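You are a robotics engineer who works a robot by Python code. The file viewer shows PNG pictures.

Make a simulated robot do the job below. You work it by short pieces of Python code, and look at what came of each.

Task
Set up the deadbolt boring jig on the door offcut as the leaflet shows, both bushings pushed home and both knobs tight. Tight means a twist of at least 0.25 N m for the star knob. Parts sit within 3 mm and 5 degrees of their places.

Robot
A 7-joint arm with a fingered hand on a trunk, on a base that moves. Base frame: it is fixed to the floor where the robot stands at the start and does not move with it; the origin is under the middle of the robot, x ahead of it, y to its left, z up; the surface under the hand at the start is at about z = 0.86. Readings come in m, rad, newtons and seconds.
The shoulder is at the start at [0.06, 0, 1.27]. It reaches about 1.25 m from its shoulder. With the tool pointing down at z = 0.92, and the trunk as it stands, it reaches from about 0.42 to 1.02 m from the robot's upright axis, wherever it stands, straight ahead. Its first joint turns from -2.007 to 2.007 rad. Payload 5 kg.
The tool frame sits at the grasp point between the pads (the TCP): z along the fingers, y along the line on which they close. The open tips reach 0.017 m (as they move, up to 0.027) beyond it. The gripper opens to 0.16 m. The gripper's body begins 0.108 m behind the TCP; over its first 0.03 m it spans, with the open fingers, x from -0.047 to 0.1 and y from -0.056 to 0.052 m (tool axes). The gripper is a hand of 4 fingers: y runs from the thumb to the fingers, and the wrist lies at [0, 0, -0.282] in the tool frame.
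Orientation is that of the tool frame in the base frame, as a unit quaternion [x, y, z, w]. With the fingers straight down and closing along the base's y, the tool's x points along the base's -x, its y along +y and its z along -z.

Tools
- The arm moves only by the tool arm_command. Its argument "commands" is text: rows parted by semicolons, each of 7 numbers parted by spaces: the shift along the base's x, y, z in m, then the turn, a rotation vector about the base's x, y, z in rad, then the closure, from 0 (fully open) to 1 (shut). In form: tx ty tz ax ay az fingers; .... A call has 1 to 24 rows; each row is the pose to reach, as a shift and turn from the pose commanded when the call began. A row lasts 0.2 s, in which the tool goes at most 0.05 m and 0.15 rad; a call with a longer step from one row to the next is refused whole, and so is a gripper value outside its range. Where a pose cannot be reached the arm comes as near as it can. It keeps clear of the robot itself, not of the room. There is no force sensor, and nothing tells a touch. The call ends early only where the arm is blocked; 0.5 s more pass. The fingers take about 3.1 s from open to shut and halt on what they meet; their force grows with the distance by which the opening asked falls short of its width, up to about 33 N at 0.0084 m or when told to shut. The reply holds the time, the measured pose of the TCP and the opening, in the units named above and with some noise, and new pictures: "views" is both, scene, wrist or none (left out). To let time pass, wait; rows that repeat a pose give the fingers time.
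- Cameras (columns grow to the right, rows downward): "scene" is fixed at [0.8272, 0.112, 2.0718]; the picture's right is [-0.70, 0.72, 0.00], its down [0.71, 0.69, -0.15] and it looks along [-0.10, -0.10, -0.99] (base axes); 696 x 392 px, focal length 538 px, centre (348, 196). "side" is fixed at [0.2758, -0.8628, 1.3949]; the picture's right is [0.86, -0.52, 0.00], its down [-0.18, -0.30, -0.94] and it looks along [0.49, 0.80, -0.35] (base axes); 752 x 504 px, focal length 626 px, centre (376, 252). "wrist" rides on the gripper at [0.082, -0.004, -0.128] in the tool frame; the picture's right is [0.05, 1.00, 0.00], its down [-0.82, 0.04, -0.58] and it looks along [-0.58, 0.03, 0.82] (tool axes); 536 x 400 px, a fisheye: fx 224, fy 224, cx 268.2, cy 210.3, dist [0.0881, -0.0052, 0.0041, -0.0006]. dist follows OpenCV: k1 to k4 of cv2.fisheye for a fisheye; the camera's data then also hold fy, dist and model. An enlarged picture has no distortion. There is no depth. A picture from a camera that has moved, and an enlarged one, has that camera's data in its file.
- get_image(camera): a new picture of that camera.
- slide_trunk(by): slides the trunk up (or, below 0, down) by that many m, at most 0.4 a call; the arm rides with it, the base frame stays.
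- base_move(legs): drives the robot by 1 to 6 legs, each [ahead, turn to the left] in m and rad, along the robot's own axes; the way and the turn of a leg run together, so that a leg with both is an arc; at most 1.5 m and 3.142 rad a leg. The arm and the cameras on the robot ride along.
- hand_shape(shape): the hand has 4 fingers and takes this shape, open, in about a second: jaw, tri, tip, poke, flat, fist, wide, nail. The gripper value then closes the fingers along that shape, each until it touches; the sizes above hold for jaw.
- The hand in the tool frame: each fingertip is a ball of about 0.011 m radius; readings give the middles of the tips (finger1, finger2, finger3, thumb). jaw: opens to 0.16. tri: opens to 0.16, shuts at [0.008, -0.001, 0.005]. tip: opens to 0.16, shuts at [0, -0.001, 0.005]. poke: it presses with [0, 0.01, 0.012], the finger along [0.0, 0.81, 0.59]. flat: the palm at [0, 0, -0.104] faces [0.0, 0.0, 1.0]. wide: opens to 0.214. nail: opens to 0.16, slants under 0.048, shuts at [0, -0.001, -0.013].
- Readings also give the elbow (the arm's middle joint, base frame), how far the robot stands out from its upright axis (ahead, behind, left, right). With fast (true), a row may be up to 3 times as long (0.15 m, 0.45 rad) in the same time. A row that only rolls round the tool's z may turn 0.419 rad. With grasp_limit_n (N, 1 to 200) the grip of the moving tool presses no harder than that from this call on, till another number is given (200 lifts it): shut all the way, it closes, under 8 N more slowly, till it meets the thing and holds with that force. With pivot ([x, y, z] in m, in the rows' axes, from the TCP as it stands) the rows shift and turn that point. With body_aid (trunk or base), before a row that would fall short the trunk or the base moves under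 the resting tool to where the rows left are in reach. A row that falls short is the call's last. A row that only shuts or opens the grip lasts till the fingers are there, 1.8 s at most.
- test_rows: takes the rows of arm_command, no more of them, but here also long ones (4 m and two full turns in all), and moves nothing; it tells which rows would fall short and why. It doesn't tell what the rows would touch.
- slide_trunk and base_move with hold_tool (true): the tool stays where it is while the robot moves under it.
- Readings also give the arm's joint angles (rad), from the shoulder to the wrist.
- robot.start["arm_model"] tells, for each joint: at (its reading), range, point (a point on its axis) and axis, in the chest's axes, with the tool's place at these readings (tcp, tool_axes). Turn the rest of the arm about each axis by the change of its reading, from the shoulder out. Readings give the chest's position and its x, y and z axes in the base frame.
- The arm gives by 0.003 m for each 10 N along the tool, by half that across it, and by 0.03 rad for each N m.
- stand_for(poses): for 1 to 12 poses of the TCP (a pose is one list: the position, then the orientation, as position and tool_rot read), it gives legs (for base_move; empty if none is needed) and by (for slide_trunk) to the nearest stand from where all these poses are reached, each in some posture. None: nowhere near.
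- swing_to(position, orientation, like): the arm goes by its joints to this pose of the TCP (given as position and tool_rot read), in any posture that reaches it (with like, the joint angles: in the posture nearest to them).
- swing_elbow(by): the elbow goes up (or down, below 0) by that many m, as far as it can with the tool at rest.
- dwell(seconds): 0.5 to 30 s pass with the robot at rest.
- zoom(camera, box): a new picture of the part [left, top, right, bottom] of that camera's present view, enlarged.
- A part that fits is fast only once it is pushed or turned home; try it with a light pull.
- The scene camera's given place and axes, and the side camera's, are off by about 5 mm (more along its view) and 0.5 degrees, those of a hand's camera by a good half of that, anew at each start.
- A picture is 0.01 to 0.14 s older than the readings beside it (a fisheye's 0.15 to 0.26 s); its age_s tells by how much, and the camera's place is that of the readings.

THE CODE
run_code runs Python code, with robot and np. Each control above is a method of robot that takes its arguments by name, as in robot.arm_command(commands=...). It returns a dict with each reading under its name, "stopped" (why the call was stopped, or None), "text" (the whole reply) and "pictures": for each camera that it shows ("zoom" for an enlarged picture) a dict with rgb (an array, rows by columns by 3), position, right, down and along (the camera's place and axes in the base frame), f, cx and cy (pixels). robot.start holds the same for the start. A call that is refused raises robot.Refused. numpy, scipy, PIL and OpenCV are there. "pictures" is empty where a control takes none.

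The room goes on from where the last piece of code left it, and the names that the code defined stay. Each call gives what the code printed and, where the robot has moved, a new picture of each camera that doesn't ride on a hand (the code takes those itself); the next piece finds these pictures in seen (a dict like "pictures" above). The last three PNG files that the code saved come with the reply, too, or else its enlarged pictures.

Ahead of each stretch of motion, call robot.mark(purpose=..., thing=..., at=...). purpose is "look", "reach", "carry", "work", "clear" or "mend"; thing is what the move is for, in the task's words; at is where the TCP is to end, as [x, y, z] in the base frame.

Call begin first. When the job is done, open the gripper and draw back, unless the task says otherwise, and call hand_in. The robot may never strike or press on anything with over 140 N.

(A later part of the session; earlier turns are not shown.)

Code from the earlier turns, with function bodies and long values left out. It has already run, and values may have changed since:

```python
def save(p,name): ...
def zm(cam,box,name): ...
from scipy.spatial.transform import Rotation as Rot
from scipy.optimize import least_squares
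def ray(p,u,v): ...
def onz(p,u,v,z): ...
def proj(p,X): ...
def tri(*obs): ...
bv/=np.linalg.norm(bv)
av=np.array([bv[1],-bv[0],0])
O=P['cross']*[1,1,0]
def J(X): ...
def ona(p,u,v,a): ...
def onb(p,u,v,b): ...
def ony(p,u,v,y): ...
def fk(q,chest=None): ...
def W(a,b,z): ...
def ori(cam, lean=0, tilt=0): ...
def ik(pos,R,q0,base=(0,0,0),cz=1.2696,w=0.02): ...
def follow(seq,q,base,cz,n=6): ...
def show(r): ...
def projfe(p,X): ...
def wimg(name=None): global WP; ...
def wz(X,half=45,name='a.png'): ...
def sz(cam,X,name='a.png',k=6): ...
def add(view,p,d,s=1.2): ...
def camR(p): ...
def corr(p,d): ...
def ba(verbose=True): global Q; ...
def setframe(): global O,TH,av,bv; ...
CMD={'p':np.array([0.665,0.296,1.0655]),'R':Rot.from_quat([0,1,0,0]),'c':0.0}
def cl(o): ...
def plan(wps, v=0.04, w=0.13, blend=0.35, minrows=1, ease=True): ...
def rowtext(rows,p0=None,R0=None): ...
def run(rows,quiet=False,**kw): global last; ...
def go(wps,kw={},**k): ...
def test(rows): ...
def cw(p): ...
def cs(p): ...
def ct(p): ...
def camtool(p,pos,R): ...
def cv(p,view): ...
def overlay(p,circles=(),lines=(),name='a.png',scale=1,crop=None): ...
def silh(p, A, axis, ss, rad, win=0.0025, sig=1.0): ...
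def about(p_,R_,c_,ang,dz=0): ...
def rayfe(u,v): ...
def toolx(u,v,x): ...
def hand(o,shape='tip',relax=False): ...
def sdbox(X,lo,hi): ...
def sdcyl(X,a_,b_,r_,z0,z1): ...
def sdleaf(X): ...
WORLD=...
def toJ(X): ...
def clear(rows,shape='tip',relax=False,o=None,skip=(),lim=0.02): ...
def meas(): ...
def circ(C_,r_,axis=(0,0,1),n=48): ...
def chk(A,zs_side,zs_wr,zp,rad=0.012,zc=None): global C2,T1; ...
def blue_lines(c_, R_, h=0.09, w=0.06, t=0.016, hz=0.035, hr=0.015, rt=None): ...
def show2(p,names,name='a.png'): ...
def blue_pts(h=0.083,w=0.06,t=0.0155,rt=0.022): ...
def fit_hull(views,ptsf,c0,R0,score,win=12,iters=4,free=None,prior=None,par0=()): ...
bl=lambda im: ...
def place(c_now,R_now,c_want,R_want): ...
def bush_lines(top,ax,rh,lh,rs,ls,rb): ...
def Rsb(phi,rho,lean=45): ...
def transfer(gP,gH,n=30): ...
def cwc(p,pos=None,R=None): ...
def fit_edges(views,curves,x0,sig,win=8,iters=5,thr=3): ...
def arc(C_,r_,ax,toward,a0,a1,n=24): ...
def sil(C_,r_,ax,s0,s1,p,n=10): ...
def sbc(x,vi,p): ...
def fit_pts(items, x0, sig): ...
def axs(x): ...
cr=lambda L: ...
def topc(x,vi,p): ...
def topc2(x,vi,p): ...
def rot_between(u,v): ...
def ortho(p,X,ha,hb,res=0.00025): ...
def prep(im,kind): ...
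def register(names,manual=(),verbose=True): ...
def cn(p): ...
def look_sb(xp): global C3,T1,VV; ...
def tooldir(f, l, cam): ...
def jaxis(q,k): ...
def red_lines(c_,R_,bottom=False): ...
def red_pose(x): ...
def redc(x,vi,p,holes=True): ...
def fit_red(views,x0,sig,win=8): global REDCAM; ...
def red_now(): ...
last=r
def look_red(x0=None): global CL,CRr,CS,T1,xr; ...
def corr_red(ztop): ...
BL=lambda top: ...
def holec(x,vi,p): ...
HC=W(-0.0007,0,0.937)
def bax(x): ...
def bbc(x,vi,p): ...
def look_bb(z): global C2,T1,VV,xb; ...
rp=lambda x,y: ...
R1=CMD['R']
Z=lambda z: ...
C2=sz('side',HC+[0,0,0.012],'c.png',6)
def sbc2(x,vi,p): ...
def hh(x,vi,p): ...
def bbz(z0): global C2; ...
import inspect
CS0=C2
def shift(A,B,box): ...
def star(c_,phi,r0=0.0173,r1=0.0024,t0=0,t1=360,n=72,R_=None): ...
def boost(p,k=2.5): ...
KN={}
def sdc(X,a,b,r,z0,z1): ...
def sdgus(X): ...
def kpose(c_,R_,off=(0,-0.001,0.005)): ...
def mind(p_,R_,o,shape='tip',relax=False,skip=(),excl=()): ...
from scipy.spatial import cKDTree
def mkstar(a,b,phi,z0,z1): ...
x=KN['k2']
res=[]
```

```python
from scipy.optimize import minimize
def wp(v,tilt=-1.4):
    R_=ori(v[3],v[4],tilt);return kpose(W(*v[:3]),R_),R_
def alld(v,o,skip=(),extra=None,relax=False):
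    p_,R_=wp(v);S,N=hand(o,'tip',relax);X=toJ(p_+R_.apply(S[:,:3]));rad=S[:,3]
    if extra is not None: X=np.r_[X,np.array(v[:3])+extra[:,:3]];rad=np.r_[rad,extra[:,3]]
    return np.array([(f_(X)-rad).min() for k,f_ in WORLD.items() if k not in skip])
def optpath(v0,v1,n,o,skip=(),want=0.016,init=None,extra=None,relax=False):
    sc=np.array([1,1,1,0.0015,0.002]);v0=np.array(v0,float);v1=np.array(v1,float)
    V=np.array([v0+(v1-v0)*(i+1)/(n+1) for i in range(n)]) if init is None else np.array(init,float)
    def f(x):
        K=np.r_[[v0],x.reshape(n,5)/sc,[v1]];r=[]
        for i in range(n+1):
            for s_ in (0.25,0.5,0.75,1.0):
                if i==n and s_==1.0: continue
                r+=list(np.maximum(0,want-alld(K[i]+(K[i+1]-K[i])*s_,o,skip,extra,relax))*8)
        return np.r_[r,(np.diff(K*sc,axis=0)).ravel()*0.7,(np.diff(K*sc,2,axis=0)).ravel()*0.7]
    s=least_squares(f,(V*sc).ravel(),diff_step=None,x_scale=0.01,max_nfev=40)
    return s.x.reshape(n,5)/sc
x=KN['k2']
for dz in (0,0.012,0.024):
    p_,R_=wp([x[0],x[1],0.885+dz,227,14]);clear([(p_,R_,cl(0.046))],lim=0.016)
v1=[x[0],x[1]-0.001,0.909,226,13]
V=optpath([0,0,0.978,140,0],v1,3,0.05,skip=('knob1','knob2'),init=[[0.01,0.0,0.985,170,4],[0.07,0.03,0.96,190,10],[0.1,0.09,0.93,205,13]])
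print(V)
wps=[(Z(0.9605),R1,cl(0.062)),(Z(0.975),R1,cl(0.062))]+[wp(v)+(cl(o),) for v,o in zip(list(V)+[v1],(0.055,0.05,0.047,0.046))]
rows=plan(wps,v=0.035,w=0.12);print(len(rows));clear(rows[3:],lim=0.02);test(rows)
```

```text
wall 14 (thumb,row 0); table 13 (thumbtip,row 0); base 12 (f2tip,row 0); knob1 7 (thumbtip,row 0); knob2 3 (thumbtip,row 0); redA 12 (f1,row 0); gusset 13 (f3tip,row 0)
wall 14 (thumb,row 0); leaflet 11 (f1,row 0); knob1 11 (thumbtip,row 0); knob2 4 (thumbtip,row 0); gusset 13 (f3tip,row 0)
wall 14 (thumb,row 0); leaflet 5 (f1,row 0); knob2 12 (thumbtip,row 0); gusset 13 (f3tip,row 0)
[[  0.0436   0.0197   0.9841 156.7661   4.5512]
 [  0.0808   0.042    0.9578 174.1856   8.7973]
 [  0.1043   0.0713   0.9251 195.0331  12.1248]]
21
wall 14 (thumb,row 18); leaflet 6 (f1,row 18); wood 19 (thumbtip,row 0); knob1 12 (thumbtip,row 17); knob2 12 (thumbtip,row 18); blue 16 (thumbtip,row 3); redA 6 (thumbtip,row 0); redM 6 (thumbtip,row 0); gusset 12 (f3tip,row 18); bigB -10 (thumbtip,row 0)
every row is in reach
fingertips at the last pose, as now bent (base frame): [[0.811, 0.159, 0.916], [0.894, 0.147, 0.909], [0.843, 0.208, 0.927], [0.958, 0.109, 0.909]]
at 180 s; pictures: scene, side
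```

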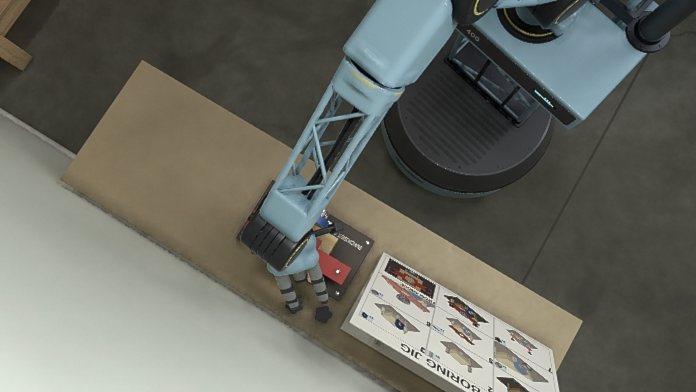

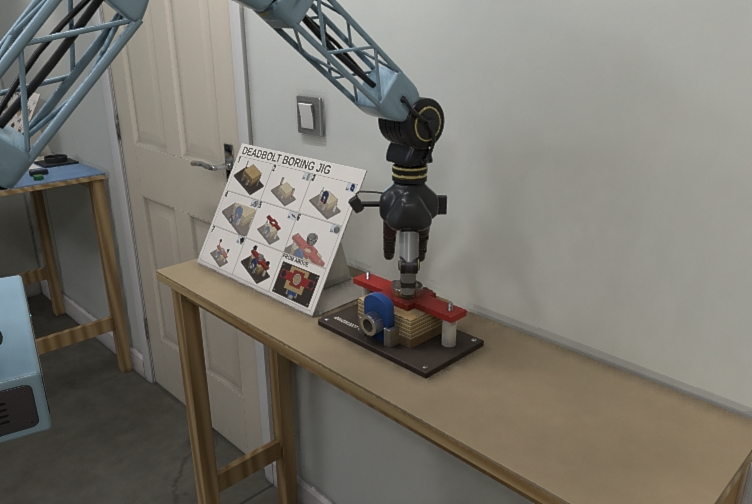

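```python
wimg('w.png')
A1=wz(W(-0.078,0,0.922),34,'a.png')
A2=sz('side',W(-0.078,0,0.915),'b.png',8)
A3=sz('scene',W(-0.078,0,0.915),'c.png',8)
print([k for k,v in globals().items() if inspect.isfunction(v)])
```

```text
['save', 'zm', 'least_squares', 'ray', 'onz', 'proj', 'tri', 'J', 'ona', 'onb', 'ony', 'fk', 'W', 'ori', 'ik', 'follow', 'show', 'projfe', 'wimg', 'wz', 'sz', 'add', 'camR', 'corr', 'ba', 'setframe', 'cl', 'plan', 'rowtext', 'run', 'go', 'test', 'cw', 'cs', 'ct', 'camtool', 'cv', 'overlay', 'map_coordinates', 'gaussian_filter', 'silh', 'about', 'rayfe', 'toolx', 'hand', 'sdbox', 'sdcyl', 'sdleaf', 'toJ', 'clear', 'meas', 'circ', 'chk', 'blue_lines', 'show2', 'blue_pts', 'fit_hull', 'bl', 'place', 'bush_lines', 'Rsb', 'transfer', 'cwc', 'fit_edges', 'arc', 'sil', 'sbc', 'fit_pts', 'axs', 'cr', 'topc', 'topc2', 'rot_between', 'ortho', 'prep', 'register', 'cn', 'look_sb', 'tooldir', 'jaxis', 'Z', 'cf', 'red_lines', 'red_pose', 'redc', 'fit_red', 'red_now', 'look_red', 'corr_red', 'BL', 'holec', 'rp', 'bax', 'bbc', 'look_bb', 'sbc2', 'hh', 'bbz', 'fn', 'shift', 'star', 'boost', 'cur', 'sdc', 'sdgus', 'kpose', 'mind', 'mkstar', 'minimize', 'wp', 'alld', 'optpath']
at 180 s; pictures: a.png, b.png, c.png
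```

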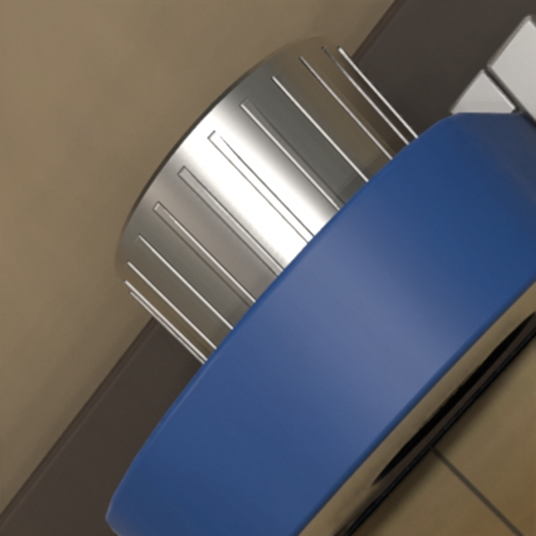

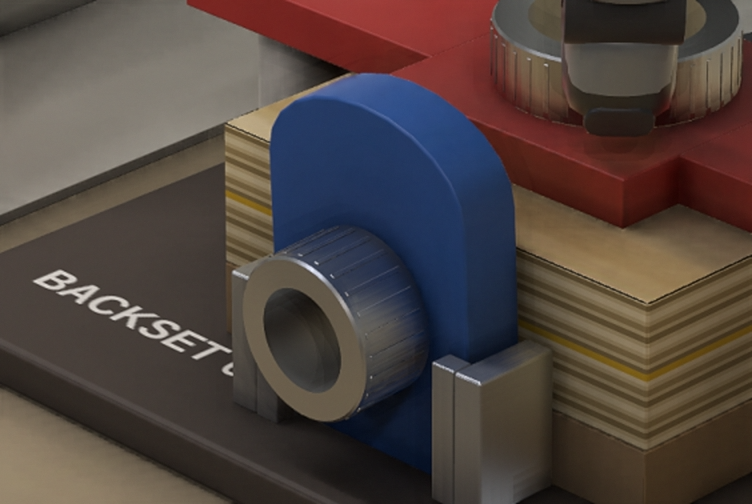

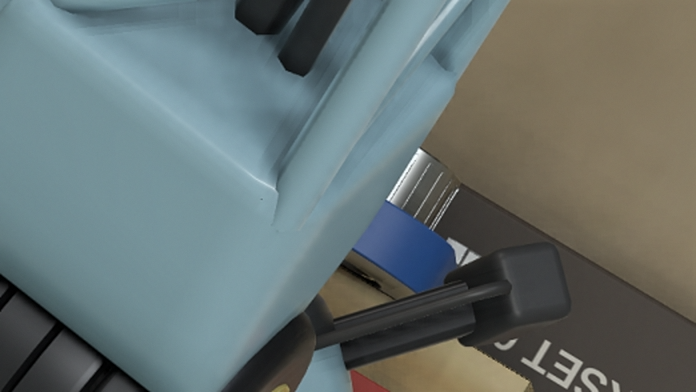

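```python
CS1=C2
robot.mark(purpose='clear',thing='large bushing',at=list(Z(0.976)))
run([(Z(0.9598),R1,cl(0.062)),(Z(0.966),R1,cl(0.062)),(Z(0.976),R1,cl(0.062))])
bbz(0.953)
for n,box in dict(bushL=(268,240,322,325),bushR=(440,240,470,300),plateR=(660,390,735,470),plateL=(42,200,110,270),corner=(350,375,430,420)).items():
    print(n,shift(CS0,C2,box))
```

```text
t 182.3 rows 3 cmdJ [-0.001   0.0011  0.976 ] err mm [ 2.4  2.1 -0.1] mrad [ 3.2  1.3 -0.7] open 0.0613 q [0.182, 0.609, 0.236, 1.642, -0.159, 0.92, -0.906] stopped None
n 55 med 0.25796983765011733
n 92 med 0.27165301523211893
cmd z 0.9760  bushing top 0.9528  offset 23.2 mm  plate top 0.9372 [ 0.     -0.0001 -0.0004 -0.0013] [-0.0021  0.016  -0.0013]
bushL (0.934, array([2.  , 0.53]))
bushR (0.974, array([1.63, 0.13]))
plateR (0.985, array([ 0.13, -0.14]))
plateL (0.999, array([-0.02, -0.05]))
corner (0.988, array([0.29, 0.06]))
at 182 s; pictures: scene, side, c.png
```

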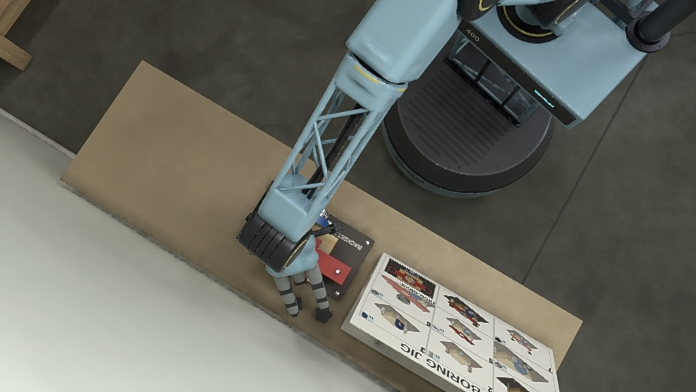

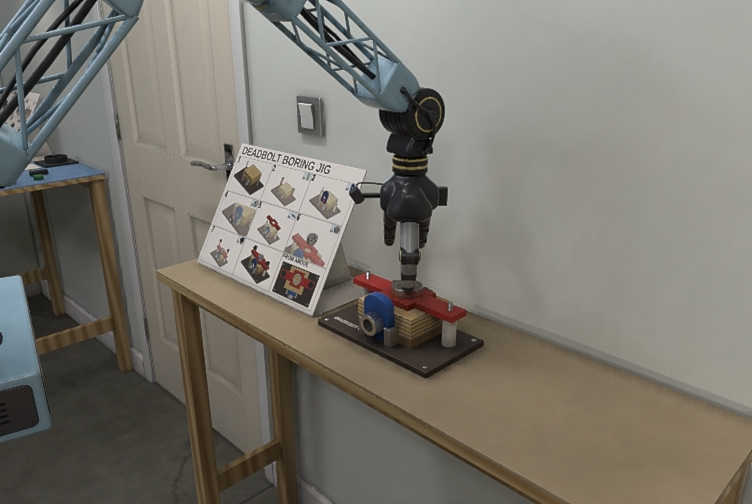

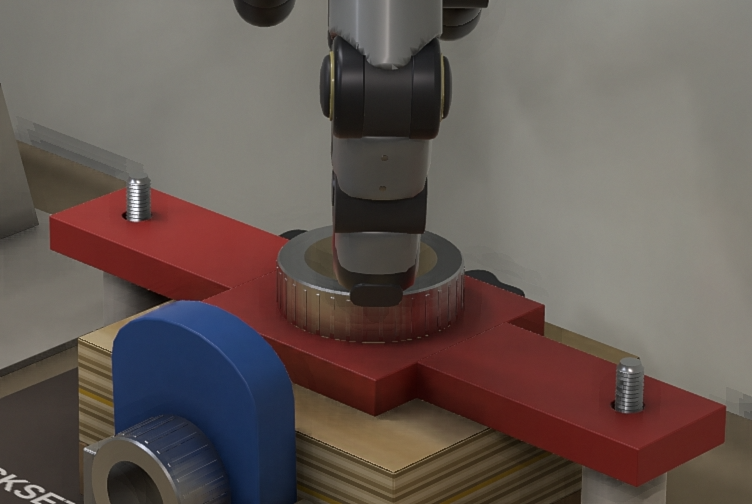

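```python
for nm,P_ in (('before',CS0),('now',C2)):
    xb=fit_edges([cs(P_)],lambda x,vi,p:bbc(x,1,p)[:6],np.array([0,0,0.9528,0,0]),[.003,.003,.00002,.0005,.0005],win=8)
    xr=fit_red([cs(P_)],np.array([0,0,0.937,0,0,0.]),[.003,.003,.00002,.0005,.0005,.02],win=8)
    print(nm,xb[:2]*1000,xr[:2]*1000,xr[5])
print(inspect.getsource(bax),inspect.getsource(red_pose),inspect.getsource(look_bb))
wimg('w.png');A1=wz(HC+[0,0,0.012],50,'a.png')
```

```text
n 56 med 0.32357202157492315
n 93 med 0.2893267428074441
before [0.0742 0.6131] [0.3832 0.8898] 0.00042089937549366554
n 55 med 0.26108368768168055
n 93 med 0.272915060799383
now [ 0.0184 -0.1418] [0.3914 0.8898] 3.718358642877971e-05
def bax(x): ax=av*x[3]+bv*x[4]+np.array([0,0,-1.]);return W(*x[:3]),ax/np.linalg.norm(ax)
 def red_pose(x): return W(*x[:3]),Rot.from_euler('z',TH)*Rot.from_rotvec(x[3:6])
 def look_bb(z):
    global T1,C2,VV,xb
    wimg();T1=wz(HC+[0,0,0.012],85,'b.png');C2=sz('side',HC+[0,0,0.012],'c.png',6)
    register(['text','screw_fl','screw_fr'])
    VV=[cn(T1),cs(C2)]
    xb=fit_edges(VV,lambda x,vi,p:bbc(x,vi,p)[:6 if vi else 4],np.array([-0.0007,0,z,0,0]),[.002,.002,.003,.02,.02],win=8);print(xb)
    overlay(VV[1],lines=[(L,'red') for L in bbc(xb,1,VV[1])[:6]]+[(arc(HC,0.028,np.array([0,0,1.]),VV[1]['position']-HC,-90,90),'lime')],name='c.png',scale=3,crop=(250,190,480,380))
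at 182 s; pictures: w.png, a.png
```

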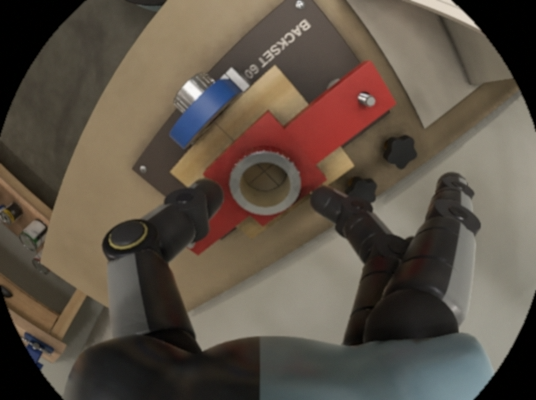

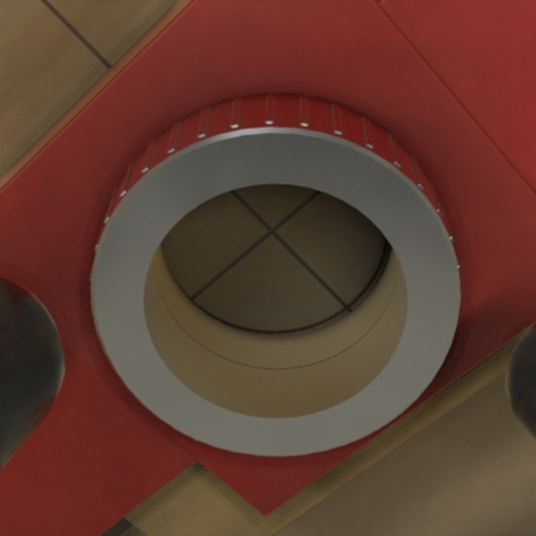

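```python
x=KN['k2'];v1=[x[0],x[1]-0.001,0.907,225,12]
wps=[wp(v)+(cl(o),) for v,o in zip(list(V)+[v1],(0.056,0.05,0.047,0.046))]
rows=plan(wps,v=0.035,w=0.115);print(len(rows));clear(rows,lim=0.02)
robot.mark(purpose='reach',thing='star knob',at=list(wp([x[0],x[1],0.885,227,14])[0]))
# stop where the idle fingers are about to pass under the leaflet only if the model shows too little room
S=[min(alld([*J(p_+R_.apply([0,-0.001,0.005])),0,0],0.046)[:1]) for p_,R_,c_ in rows[:1]]
r=run(rows+[rows[-1]],grasp_limit_n=10)
print(r['fingertips'])
wimg('w.png');A1=wz(W(x[0],x[1],0.89),60,'a.png');A2=sz('side',W(x[0]-0.03,x[1]+0.02,0.96),'b.png',3)
```

```text
15
wall 14 (thumb,row 15); leaflet 8 (f1,row 15); knob1 10 (thumbtip,row 14); knob2 11 (thumbtip,row 15); blue 20 (thumbtip,row 0); gusset 10 (f3tip,row 15); bigB 10 (thumbtip,row 1)
t 185.6 rows 16 cmdJ [0.093  0.118  0.9119] err mm [ 0.3  0.5 -0.4] mrad [-3.1 -0.9 -0.5] open 0.0469 q [0.333, 0.857, 0.677, 1.545, -0.456, 0.794, -2.161] stopped None
[[0.03, 0.1255, -0.0149], [0.0008, 0.0336, 0.0074], [-0.0306, 0.124, -0.0152], [0.0005, -0.0378, 0.0037]]
at 186 s; pictures: scene, side, w.png, a.png, b.png
```

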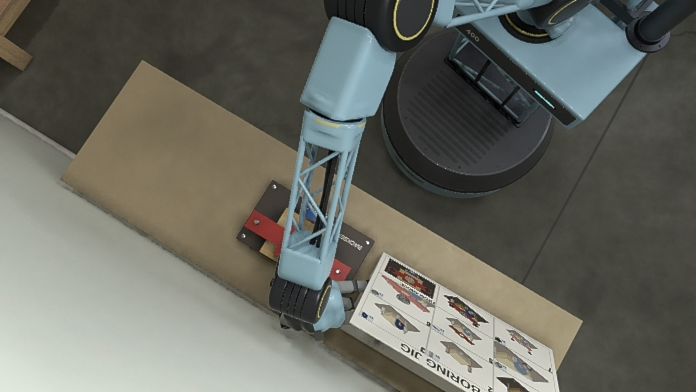

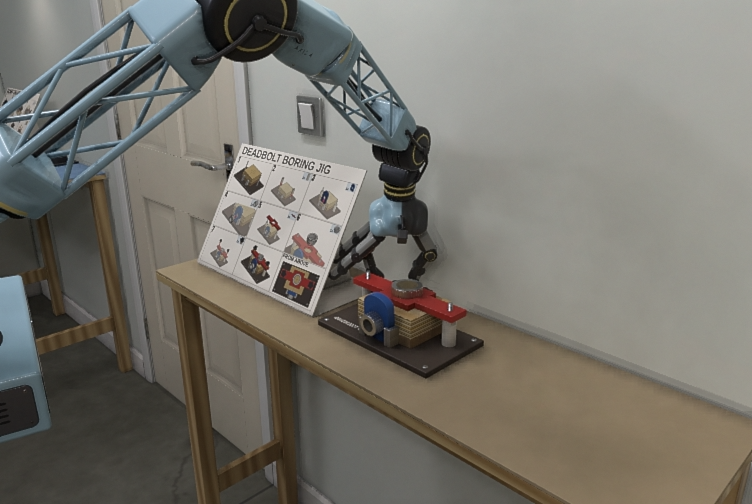

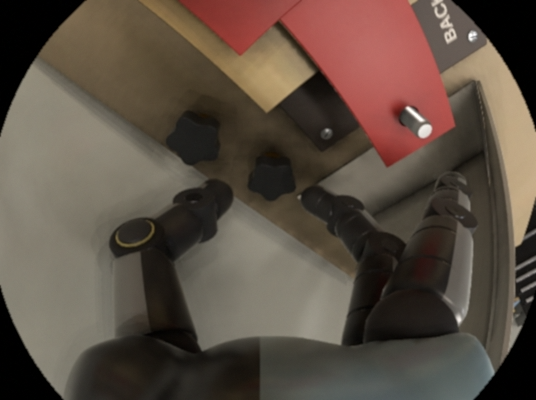

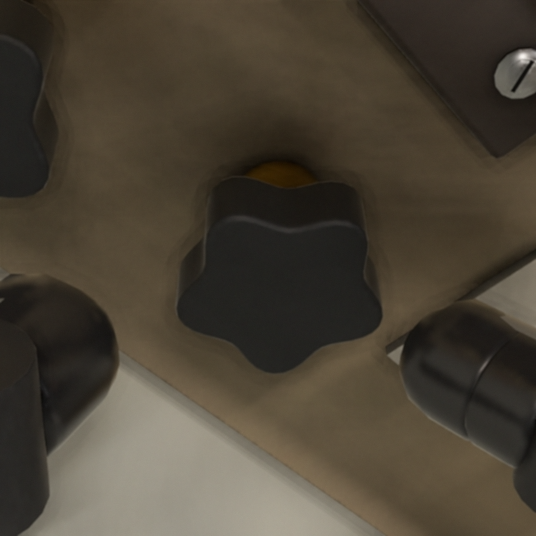

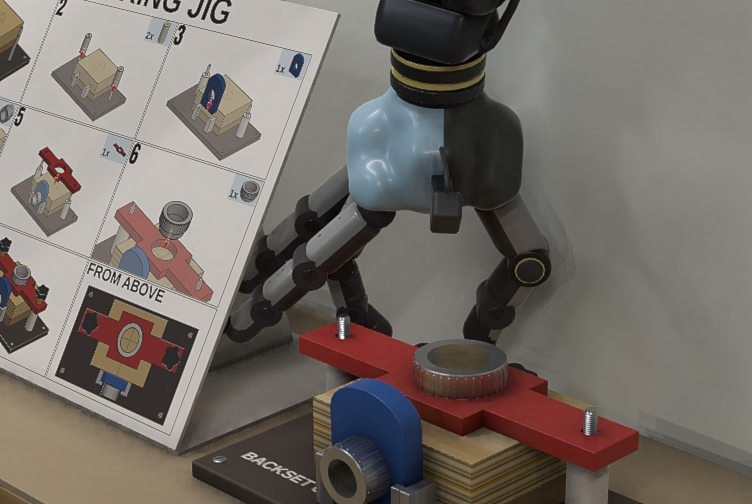

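```python
q=cwc(A1)
def tipxy(q,u,v):
    o,d=ray(q,u,v);o=CMD['R'].inv().apply(o-CMD['p']);d=CMD['R'].inv().apply(d);return o+d*(0-o[0])/d[0]
print(tipxy(q,119,357),tipxy(q,401,362))
def fitk(views,x0,sig,rngs,win=8):
    # x: a,b,ztop,phi,tilt about a,tilt about b
    def cur(x,vi,p):
        R_=Rot.from_rotvec(av*x[4]+bv*x[5]);c_=W(*x[:3]);L=[]
        for dz,t0,t1 in rngs[vi]: L.append(star(c_+R_.apply([0,0,dz]),x[3],0.01745,0.0024,t0,t1,max(6,int((t1-t0)/4)),R_))
        return L
    return fit_edges([boost(v,2) for v in views],cur,np.array(x0,float),sig,win=win),cur
x=KN['k2']
xk,cur=fitk([q],[x[0],x[1],0.8902,x[3],0,0],[.004,.004,.0002,.1,.001,.001],[[(0,-50,140),(-0.012,180,270)]],win=12)
print(xk,np.degrees(xk[3]))
overlay(boost(q),lines=[(L,'lime') for L in cur(xk,0,q)],name='a.png',scale=2)
```

```text
[ 0.     -0.0233  0.0013] [0.     0.0234 0.0035]
n 67 med 0.20983367990691681
[ 0.093   0.1243  0.8887  3.2841 -0.      0.    ] 188.1664468986409
at 186 s; pictures: a.png
```

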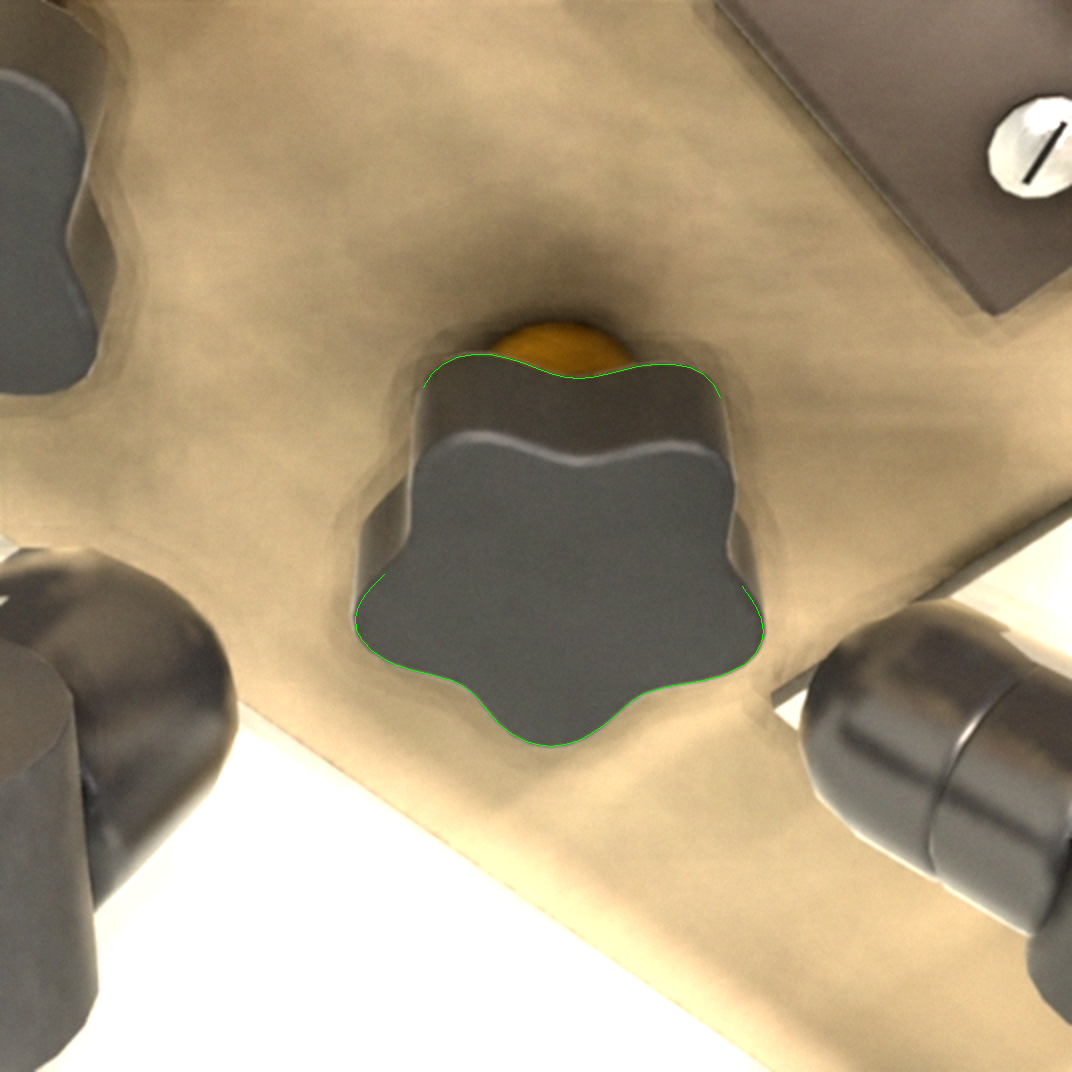

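```python
print('screw via cmd',J(onz(q,522,73,0.8731)),'true',J(Q['screw_bl']))
print('screw via reading',J(onz(cw(A1),522,73,0.8731)))
wimg();A3=wz(Q['studL'],30,'b.png')
print(proj(cwc(A3),Q['studL']),proj(cw(A3),Q['studL']))
overlay(cwc(A3),lines=[(circ(Q['studL'],0.0035),'lime')],name='b.png')
A2=sz('side',CMD['p']+[0,0,0.06],'c.png',5)
S,N=hand(0.047);X=CMD['p']+CMD['R'].apply(S[:,:3])
overlay(cs(A2),circles=[(X[i],S[i,3],'lime') for i in range(len(S)) if N[i] in('thumb','thumbtip','f2tip','f1tip','cam')],name='c.png',scale=2)
print(last['position'],CMD['p'],last['joint angles'])
```

```text
screw via cmd [0.0396 0.1249 0.8731] true [0.0421 0.1222 0.8731]
screw via reading [0.0409 0.1236 0.8731]
[[152.1703 339.3642]] [[187.4424 335.6823]]
[0.9246, 0.1278, 0.9115] [0.9243 0.1273 0.9119] [0.333, 0.857, 0.677, 1.545, -0.456, 0.794, -2.161]
at 186 s; pictures: b.png, c.png
```

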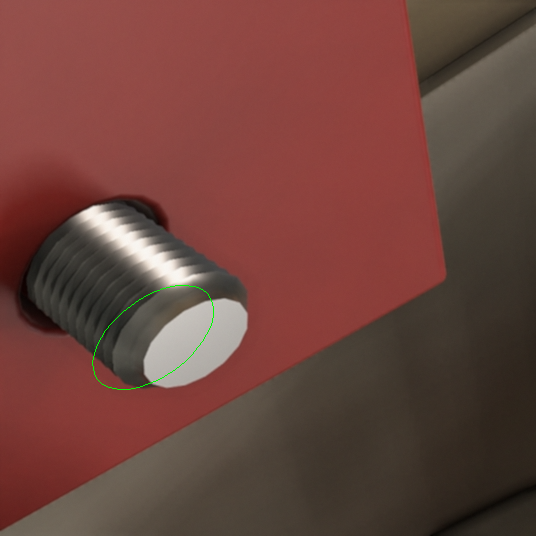

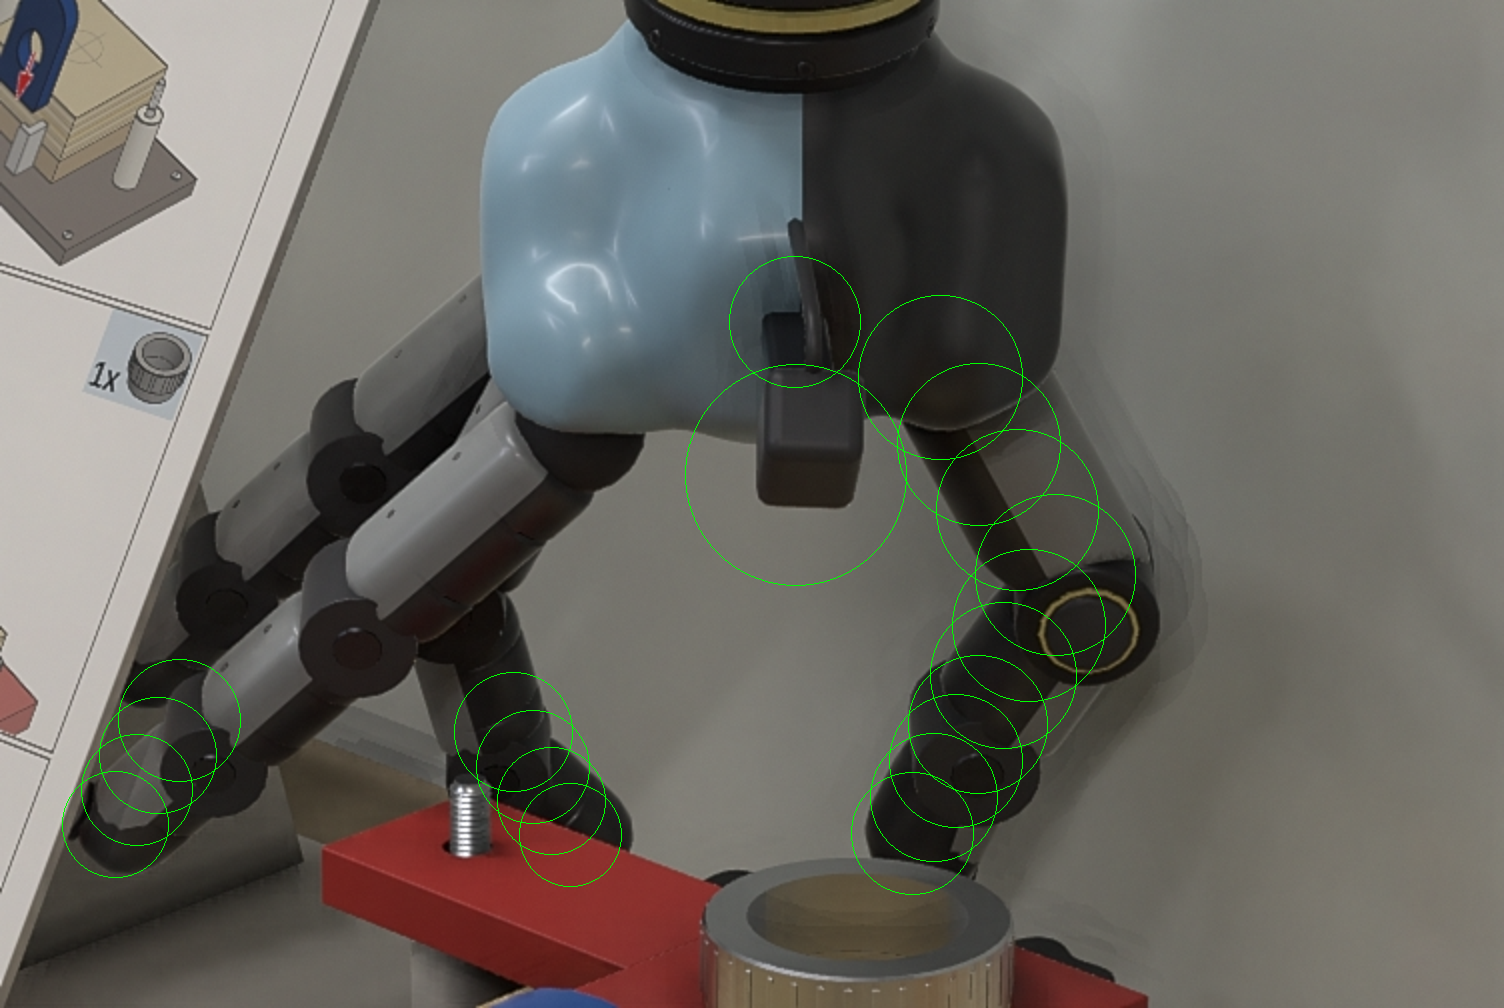

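```python
Rk=ori(225.5,13,-1.4);kc=W(0.0923,0.1236,0.8838)
pk=kpose(kc,Rk,(0,0,0.005));print(J(pk))
robot.mark(purpose='reach',thing='star knob',at=list(pk))
rows=[(CMD['p']*0.4+0.6*(pk+[0,0,0.023])-[0,0,0.003],Rk,cl(0.046)),(pk+[0,0,0.014],Rk,cl(0.046)),(pk+[0,0,0.006],Rk,cl(0.046)),(pk,Rk,cl(0.046)),(pk,Rk,cl(0.046))]
r=run(rows)
wimg('w.png');A1=wz(kc,60,'a.png');q=cwc(A1)
xk,cur=fitk([q],[0.0923,0.1236,0.8897,xk[3],0,0],[.004,.004,.0004,.1,.001,.001],[[(0,-10,100),(-0.012,180,270)]],win=10)
print(xk,np.degrees(xk[3]),'knob mid in tool',Rk.inv().apply(W(xk[0],xk[1],xk[2]-0.006)-pk))
overlay(boost(q),lines=[(L,'lime') for L in cur(xk,0,q)],name='a.png',scale=2)
```

```text
[0.0916 0.1227 0.8887]
t 186.7 rows 5 cmdJ [0.0916 0.1227 0.8887] err mm [-0.3 -1.8  0.3] mrad [-0.2  3.7 -0.6] open 0.0469 q [0.34, 0.881, 0.675, 1.567, -0.463, 0.747, -2.168] stopped None
n 49 med 0.030505457630972843
[ 0.094   0.123   0.887   3.2687 -0.     -0.    ] 187.28025100942045 knob mid in tool [-0.0002 -0.0017  0.0079]
at 187 s; pictures: scene, side, w.png, a.png
```

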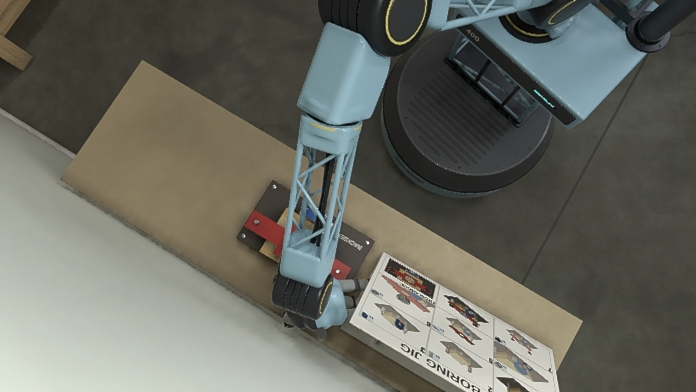

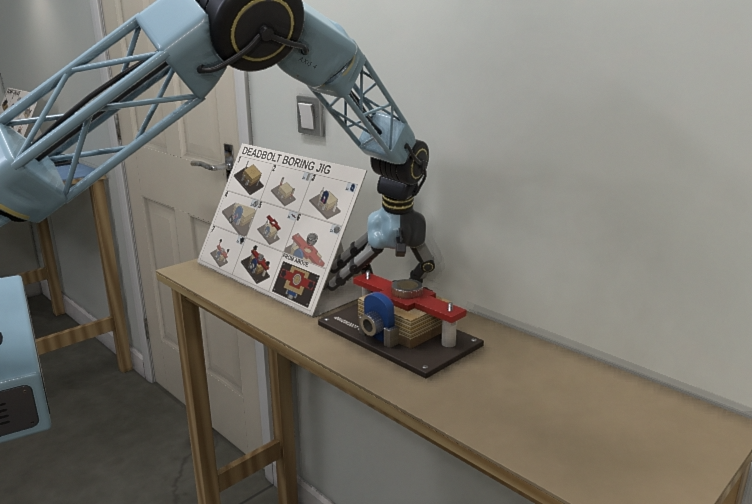

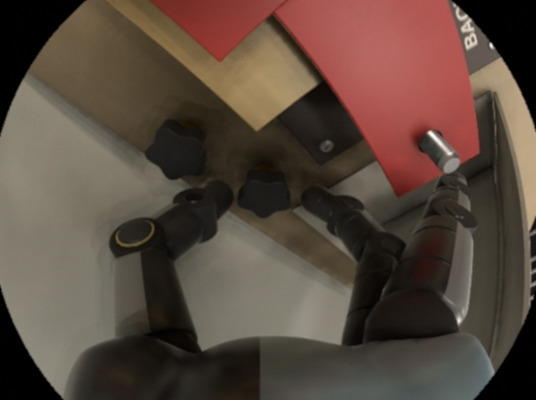

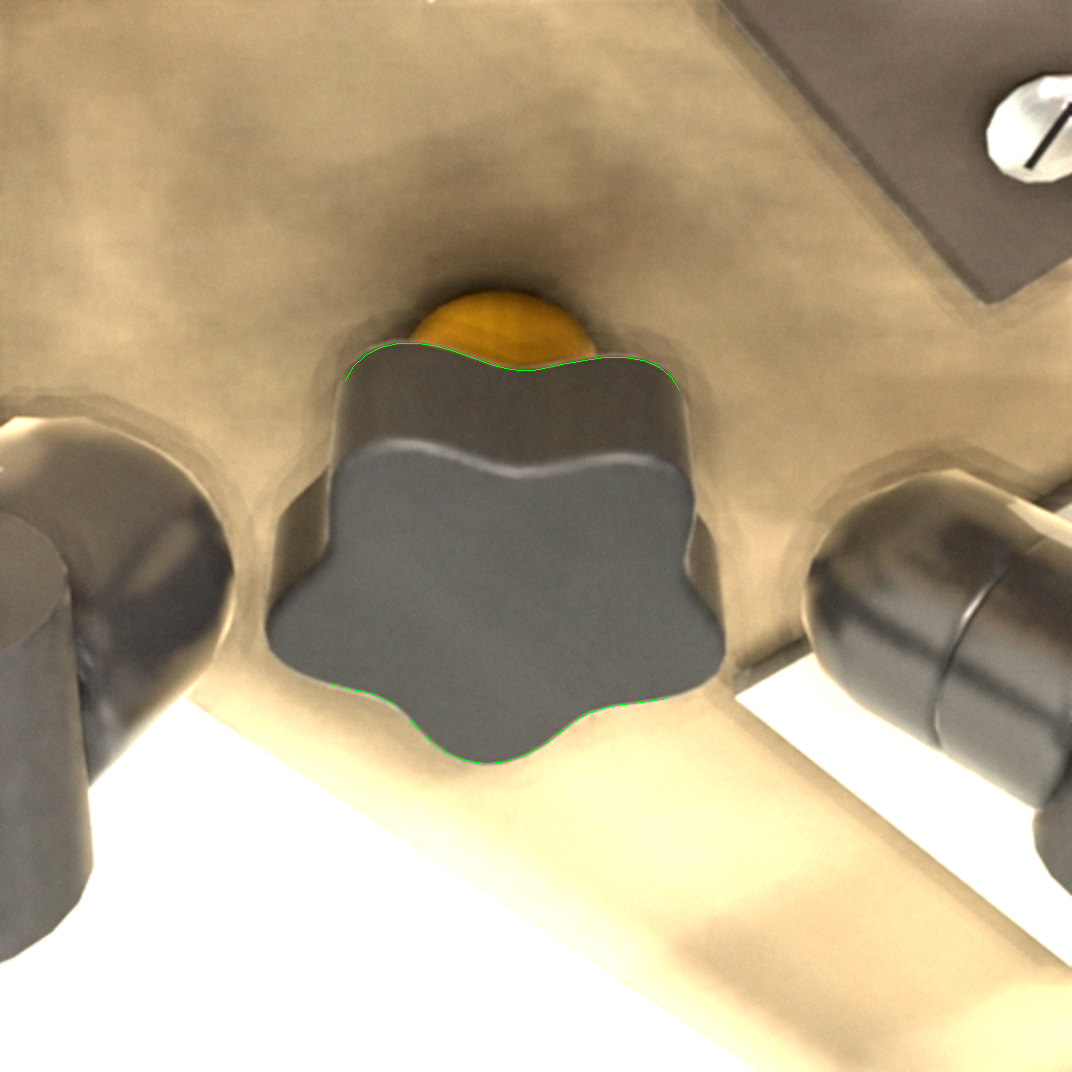

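```python
P1=wz(Q['studL'],30,'a.png');P2=wz(Q['wood_bl'],30,'b.png');P3=wz(Q['screw_bl'],30,'c.png')
for P_,k in ((P1,'studL'),(P2,'wood_bl'),(P3,'screw_bl')): print(k,proj(cwc(P_),Q[k]))
```

```text
studL [[168.3444 327.2031]]
wood_bl [[241.4686 331.0457]]
screw_bl [[226.6972 317.39  ]]
at 187 s; pictures: a.png, b.png, c.png
```

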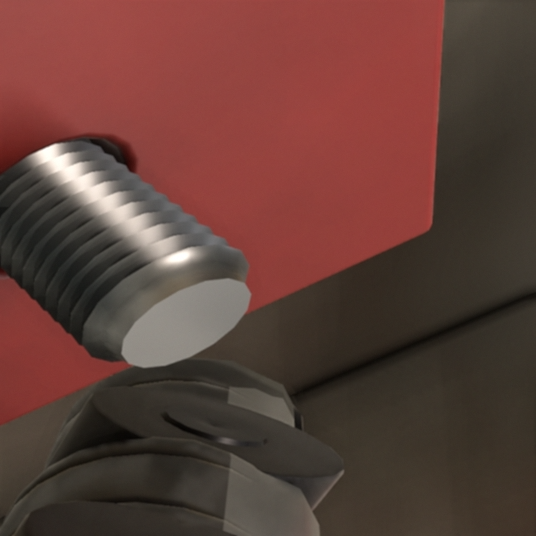

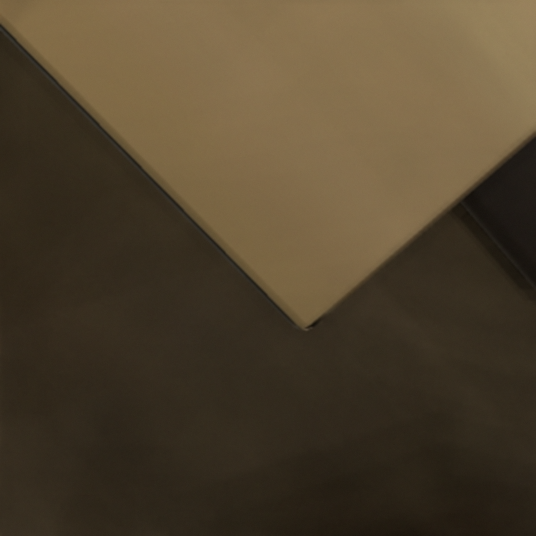

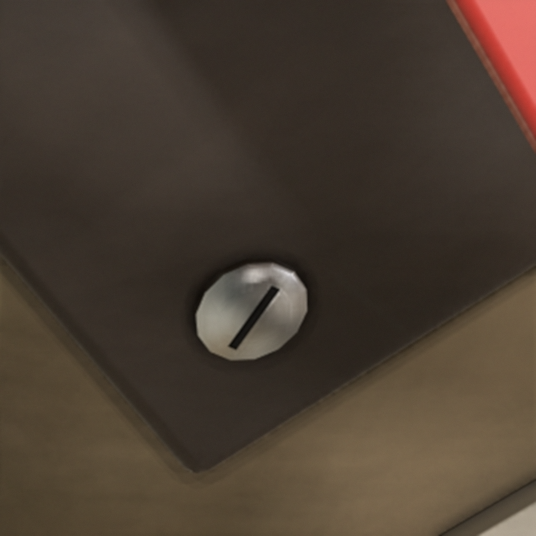

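```python
def pnp(obs):
    # true pose = commanded + (dp, dw about the TCP)
    def f(d):
        R_=Rot.from_rotvec(d[3:])*CMD['R'];r=[]
        for P_,X,uv in obs:
            o,dd=ray(cwcz(P_,CMD['p']+d[:3],R_),*uv);e=X-o;r+=list((e-dd*(e@dd))/0.0003)
        return np.r_[r,d[:3]/0.004,d[3:]/0.005]
    s=least_squares(f,np.zeros(6),x_scale=0.001);print('res',np.round(s.fun[:-6]*0.3,2));return s.x
def cwcz(P_,p_,R_): return cwc(P_,p_,R_)
k2true=W(0.0944,0.1191,0.8902);uvk=proj(q,W(*xk[:3]))[0]
d=pnp([(P1,Q['studL'],(187,322)),(P2,Q['wood_bl'],(306,330)),(P3,Q['screw_bl'],(252,312)),(A1,k2true,uvk)])
print(J(O*0+W(0,0,0)+d[:3])*1000 if False else (d[:3]@av,d[:3]@bv,d[2]),d[3:])
Rt=Rot.from_rotvec(d[3:])*CMD['R'];print('knob mid in true tool',Rt.inv().apply(k2true-[0,0,0.006]-CMD['p']-d[:3]))
```

```text
res [-0.03 -0.04 -0.03  0.04  0.01  0.01 -0.08  0.19  0.13  0.08 -0.16 -0.11]
(np.float64(0.0015341843768102586), np.float64(-0.0024129122279831273), np.float64(0.0015680978109857736)) [ 0.0013  0.0016 -0.0015]
knob mid in true tool [ 0.0013 -0.0019  0.0058]
at 187 s; pictures: none, as the robot has not moved
```

```python
pk2=pk+Rk.apply([0.002,-0.0018,0.0008])
r=run([(pk2,Rk,cl(0.042)),(pk2,Rk,1.0),(pk2,Rk,1.0)],grasp_limit_n=10)
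print(r['fingertips'])
wimg('w.png');A1=wz(kc,60,'a.png');q=cwc(A1)
xk,cur=fitk([q],[0.094,0.123,0.8885,xk[3],0,0],[.004,.004,.0004,.1,.001,.001],[[(0,-10,100),(-0.012,180,270)]],win=10)
print(xk,np.degrees(xk[3]),'knob mid in tool',Rk.inv().apply(W(xk[0],xk[1],xk[2]-0.006)-pk2))
overlay(boost(q),lines=[(L,'lime') for L in cur(xk,0,q)],name='a.png',scale=2)
```

```text
t 188.5 rows 3 cmdJ [0.0916 0.1202 0.8874] err mm [ 0.6 -0.7 -0.6] mrad [-0.9  1.  -0.9] open 0.0331 q [0.342, 0.883, 0.674, 1.569, -0.464, 0.744, -2.169] stopped None
[[0.0304, 0.1063, -0.0013], [0.0007, 0.0247, 0.0058], [-0.0296, 0.1071, -0.0019], [-0.0002, -0.03, 0.0044]]
n 49 med 0.22155476289586587
[ 0.0948  0.1229  0.8909  3.271   0.0001 -0.    ] 187.4170181621708 knob mid in tool [-0.0035 -0.0005  0.0034]
at 188 s; pictures: scene, side, w.png, a.png
```

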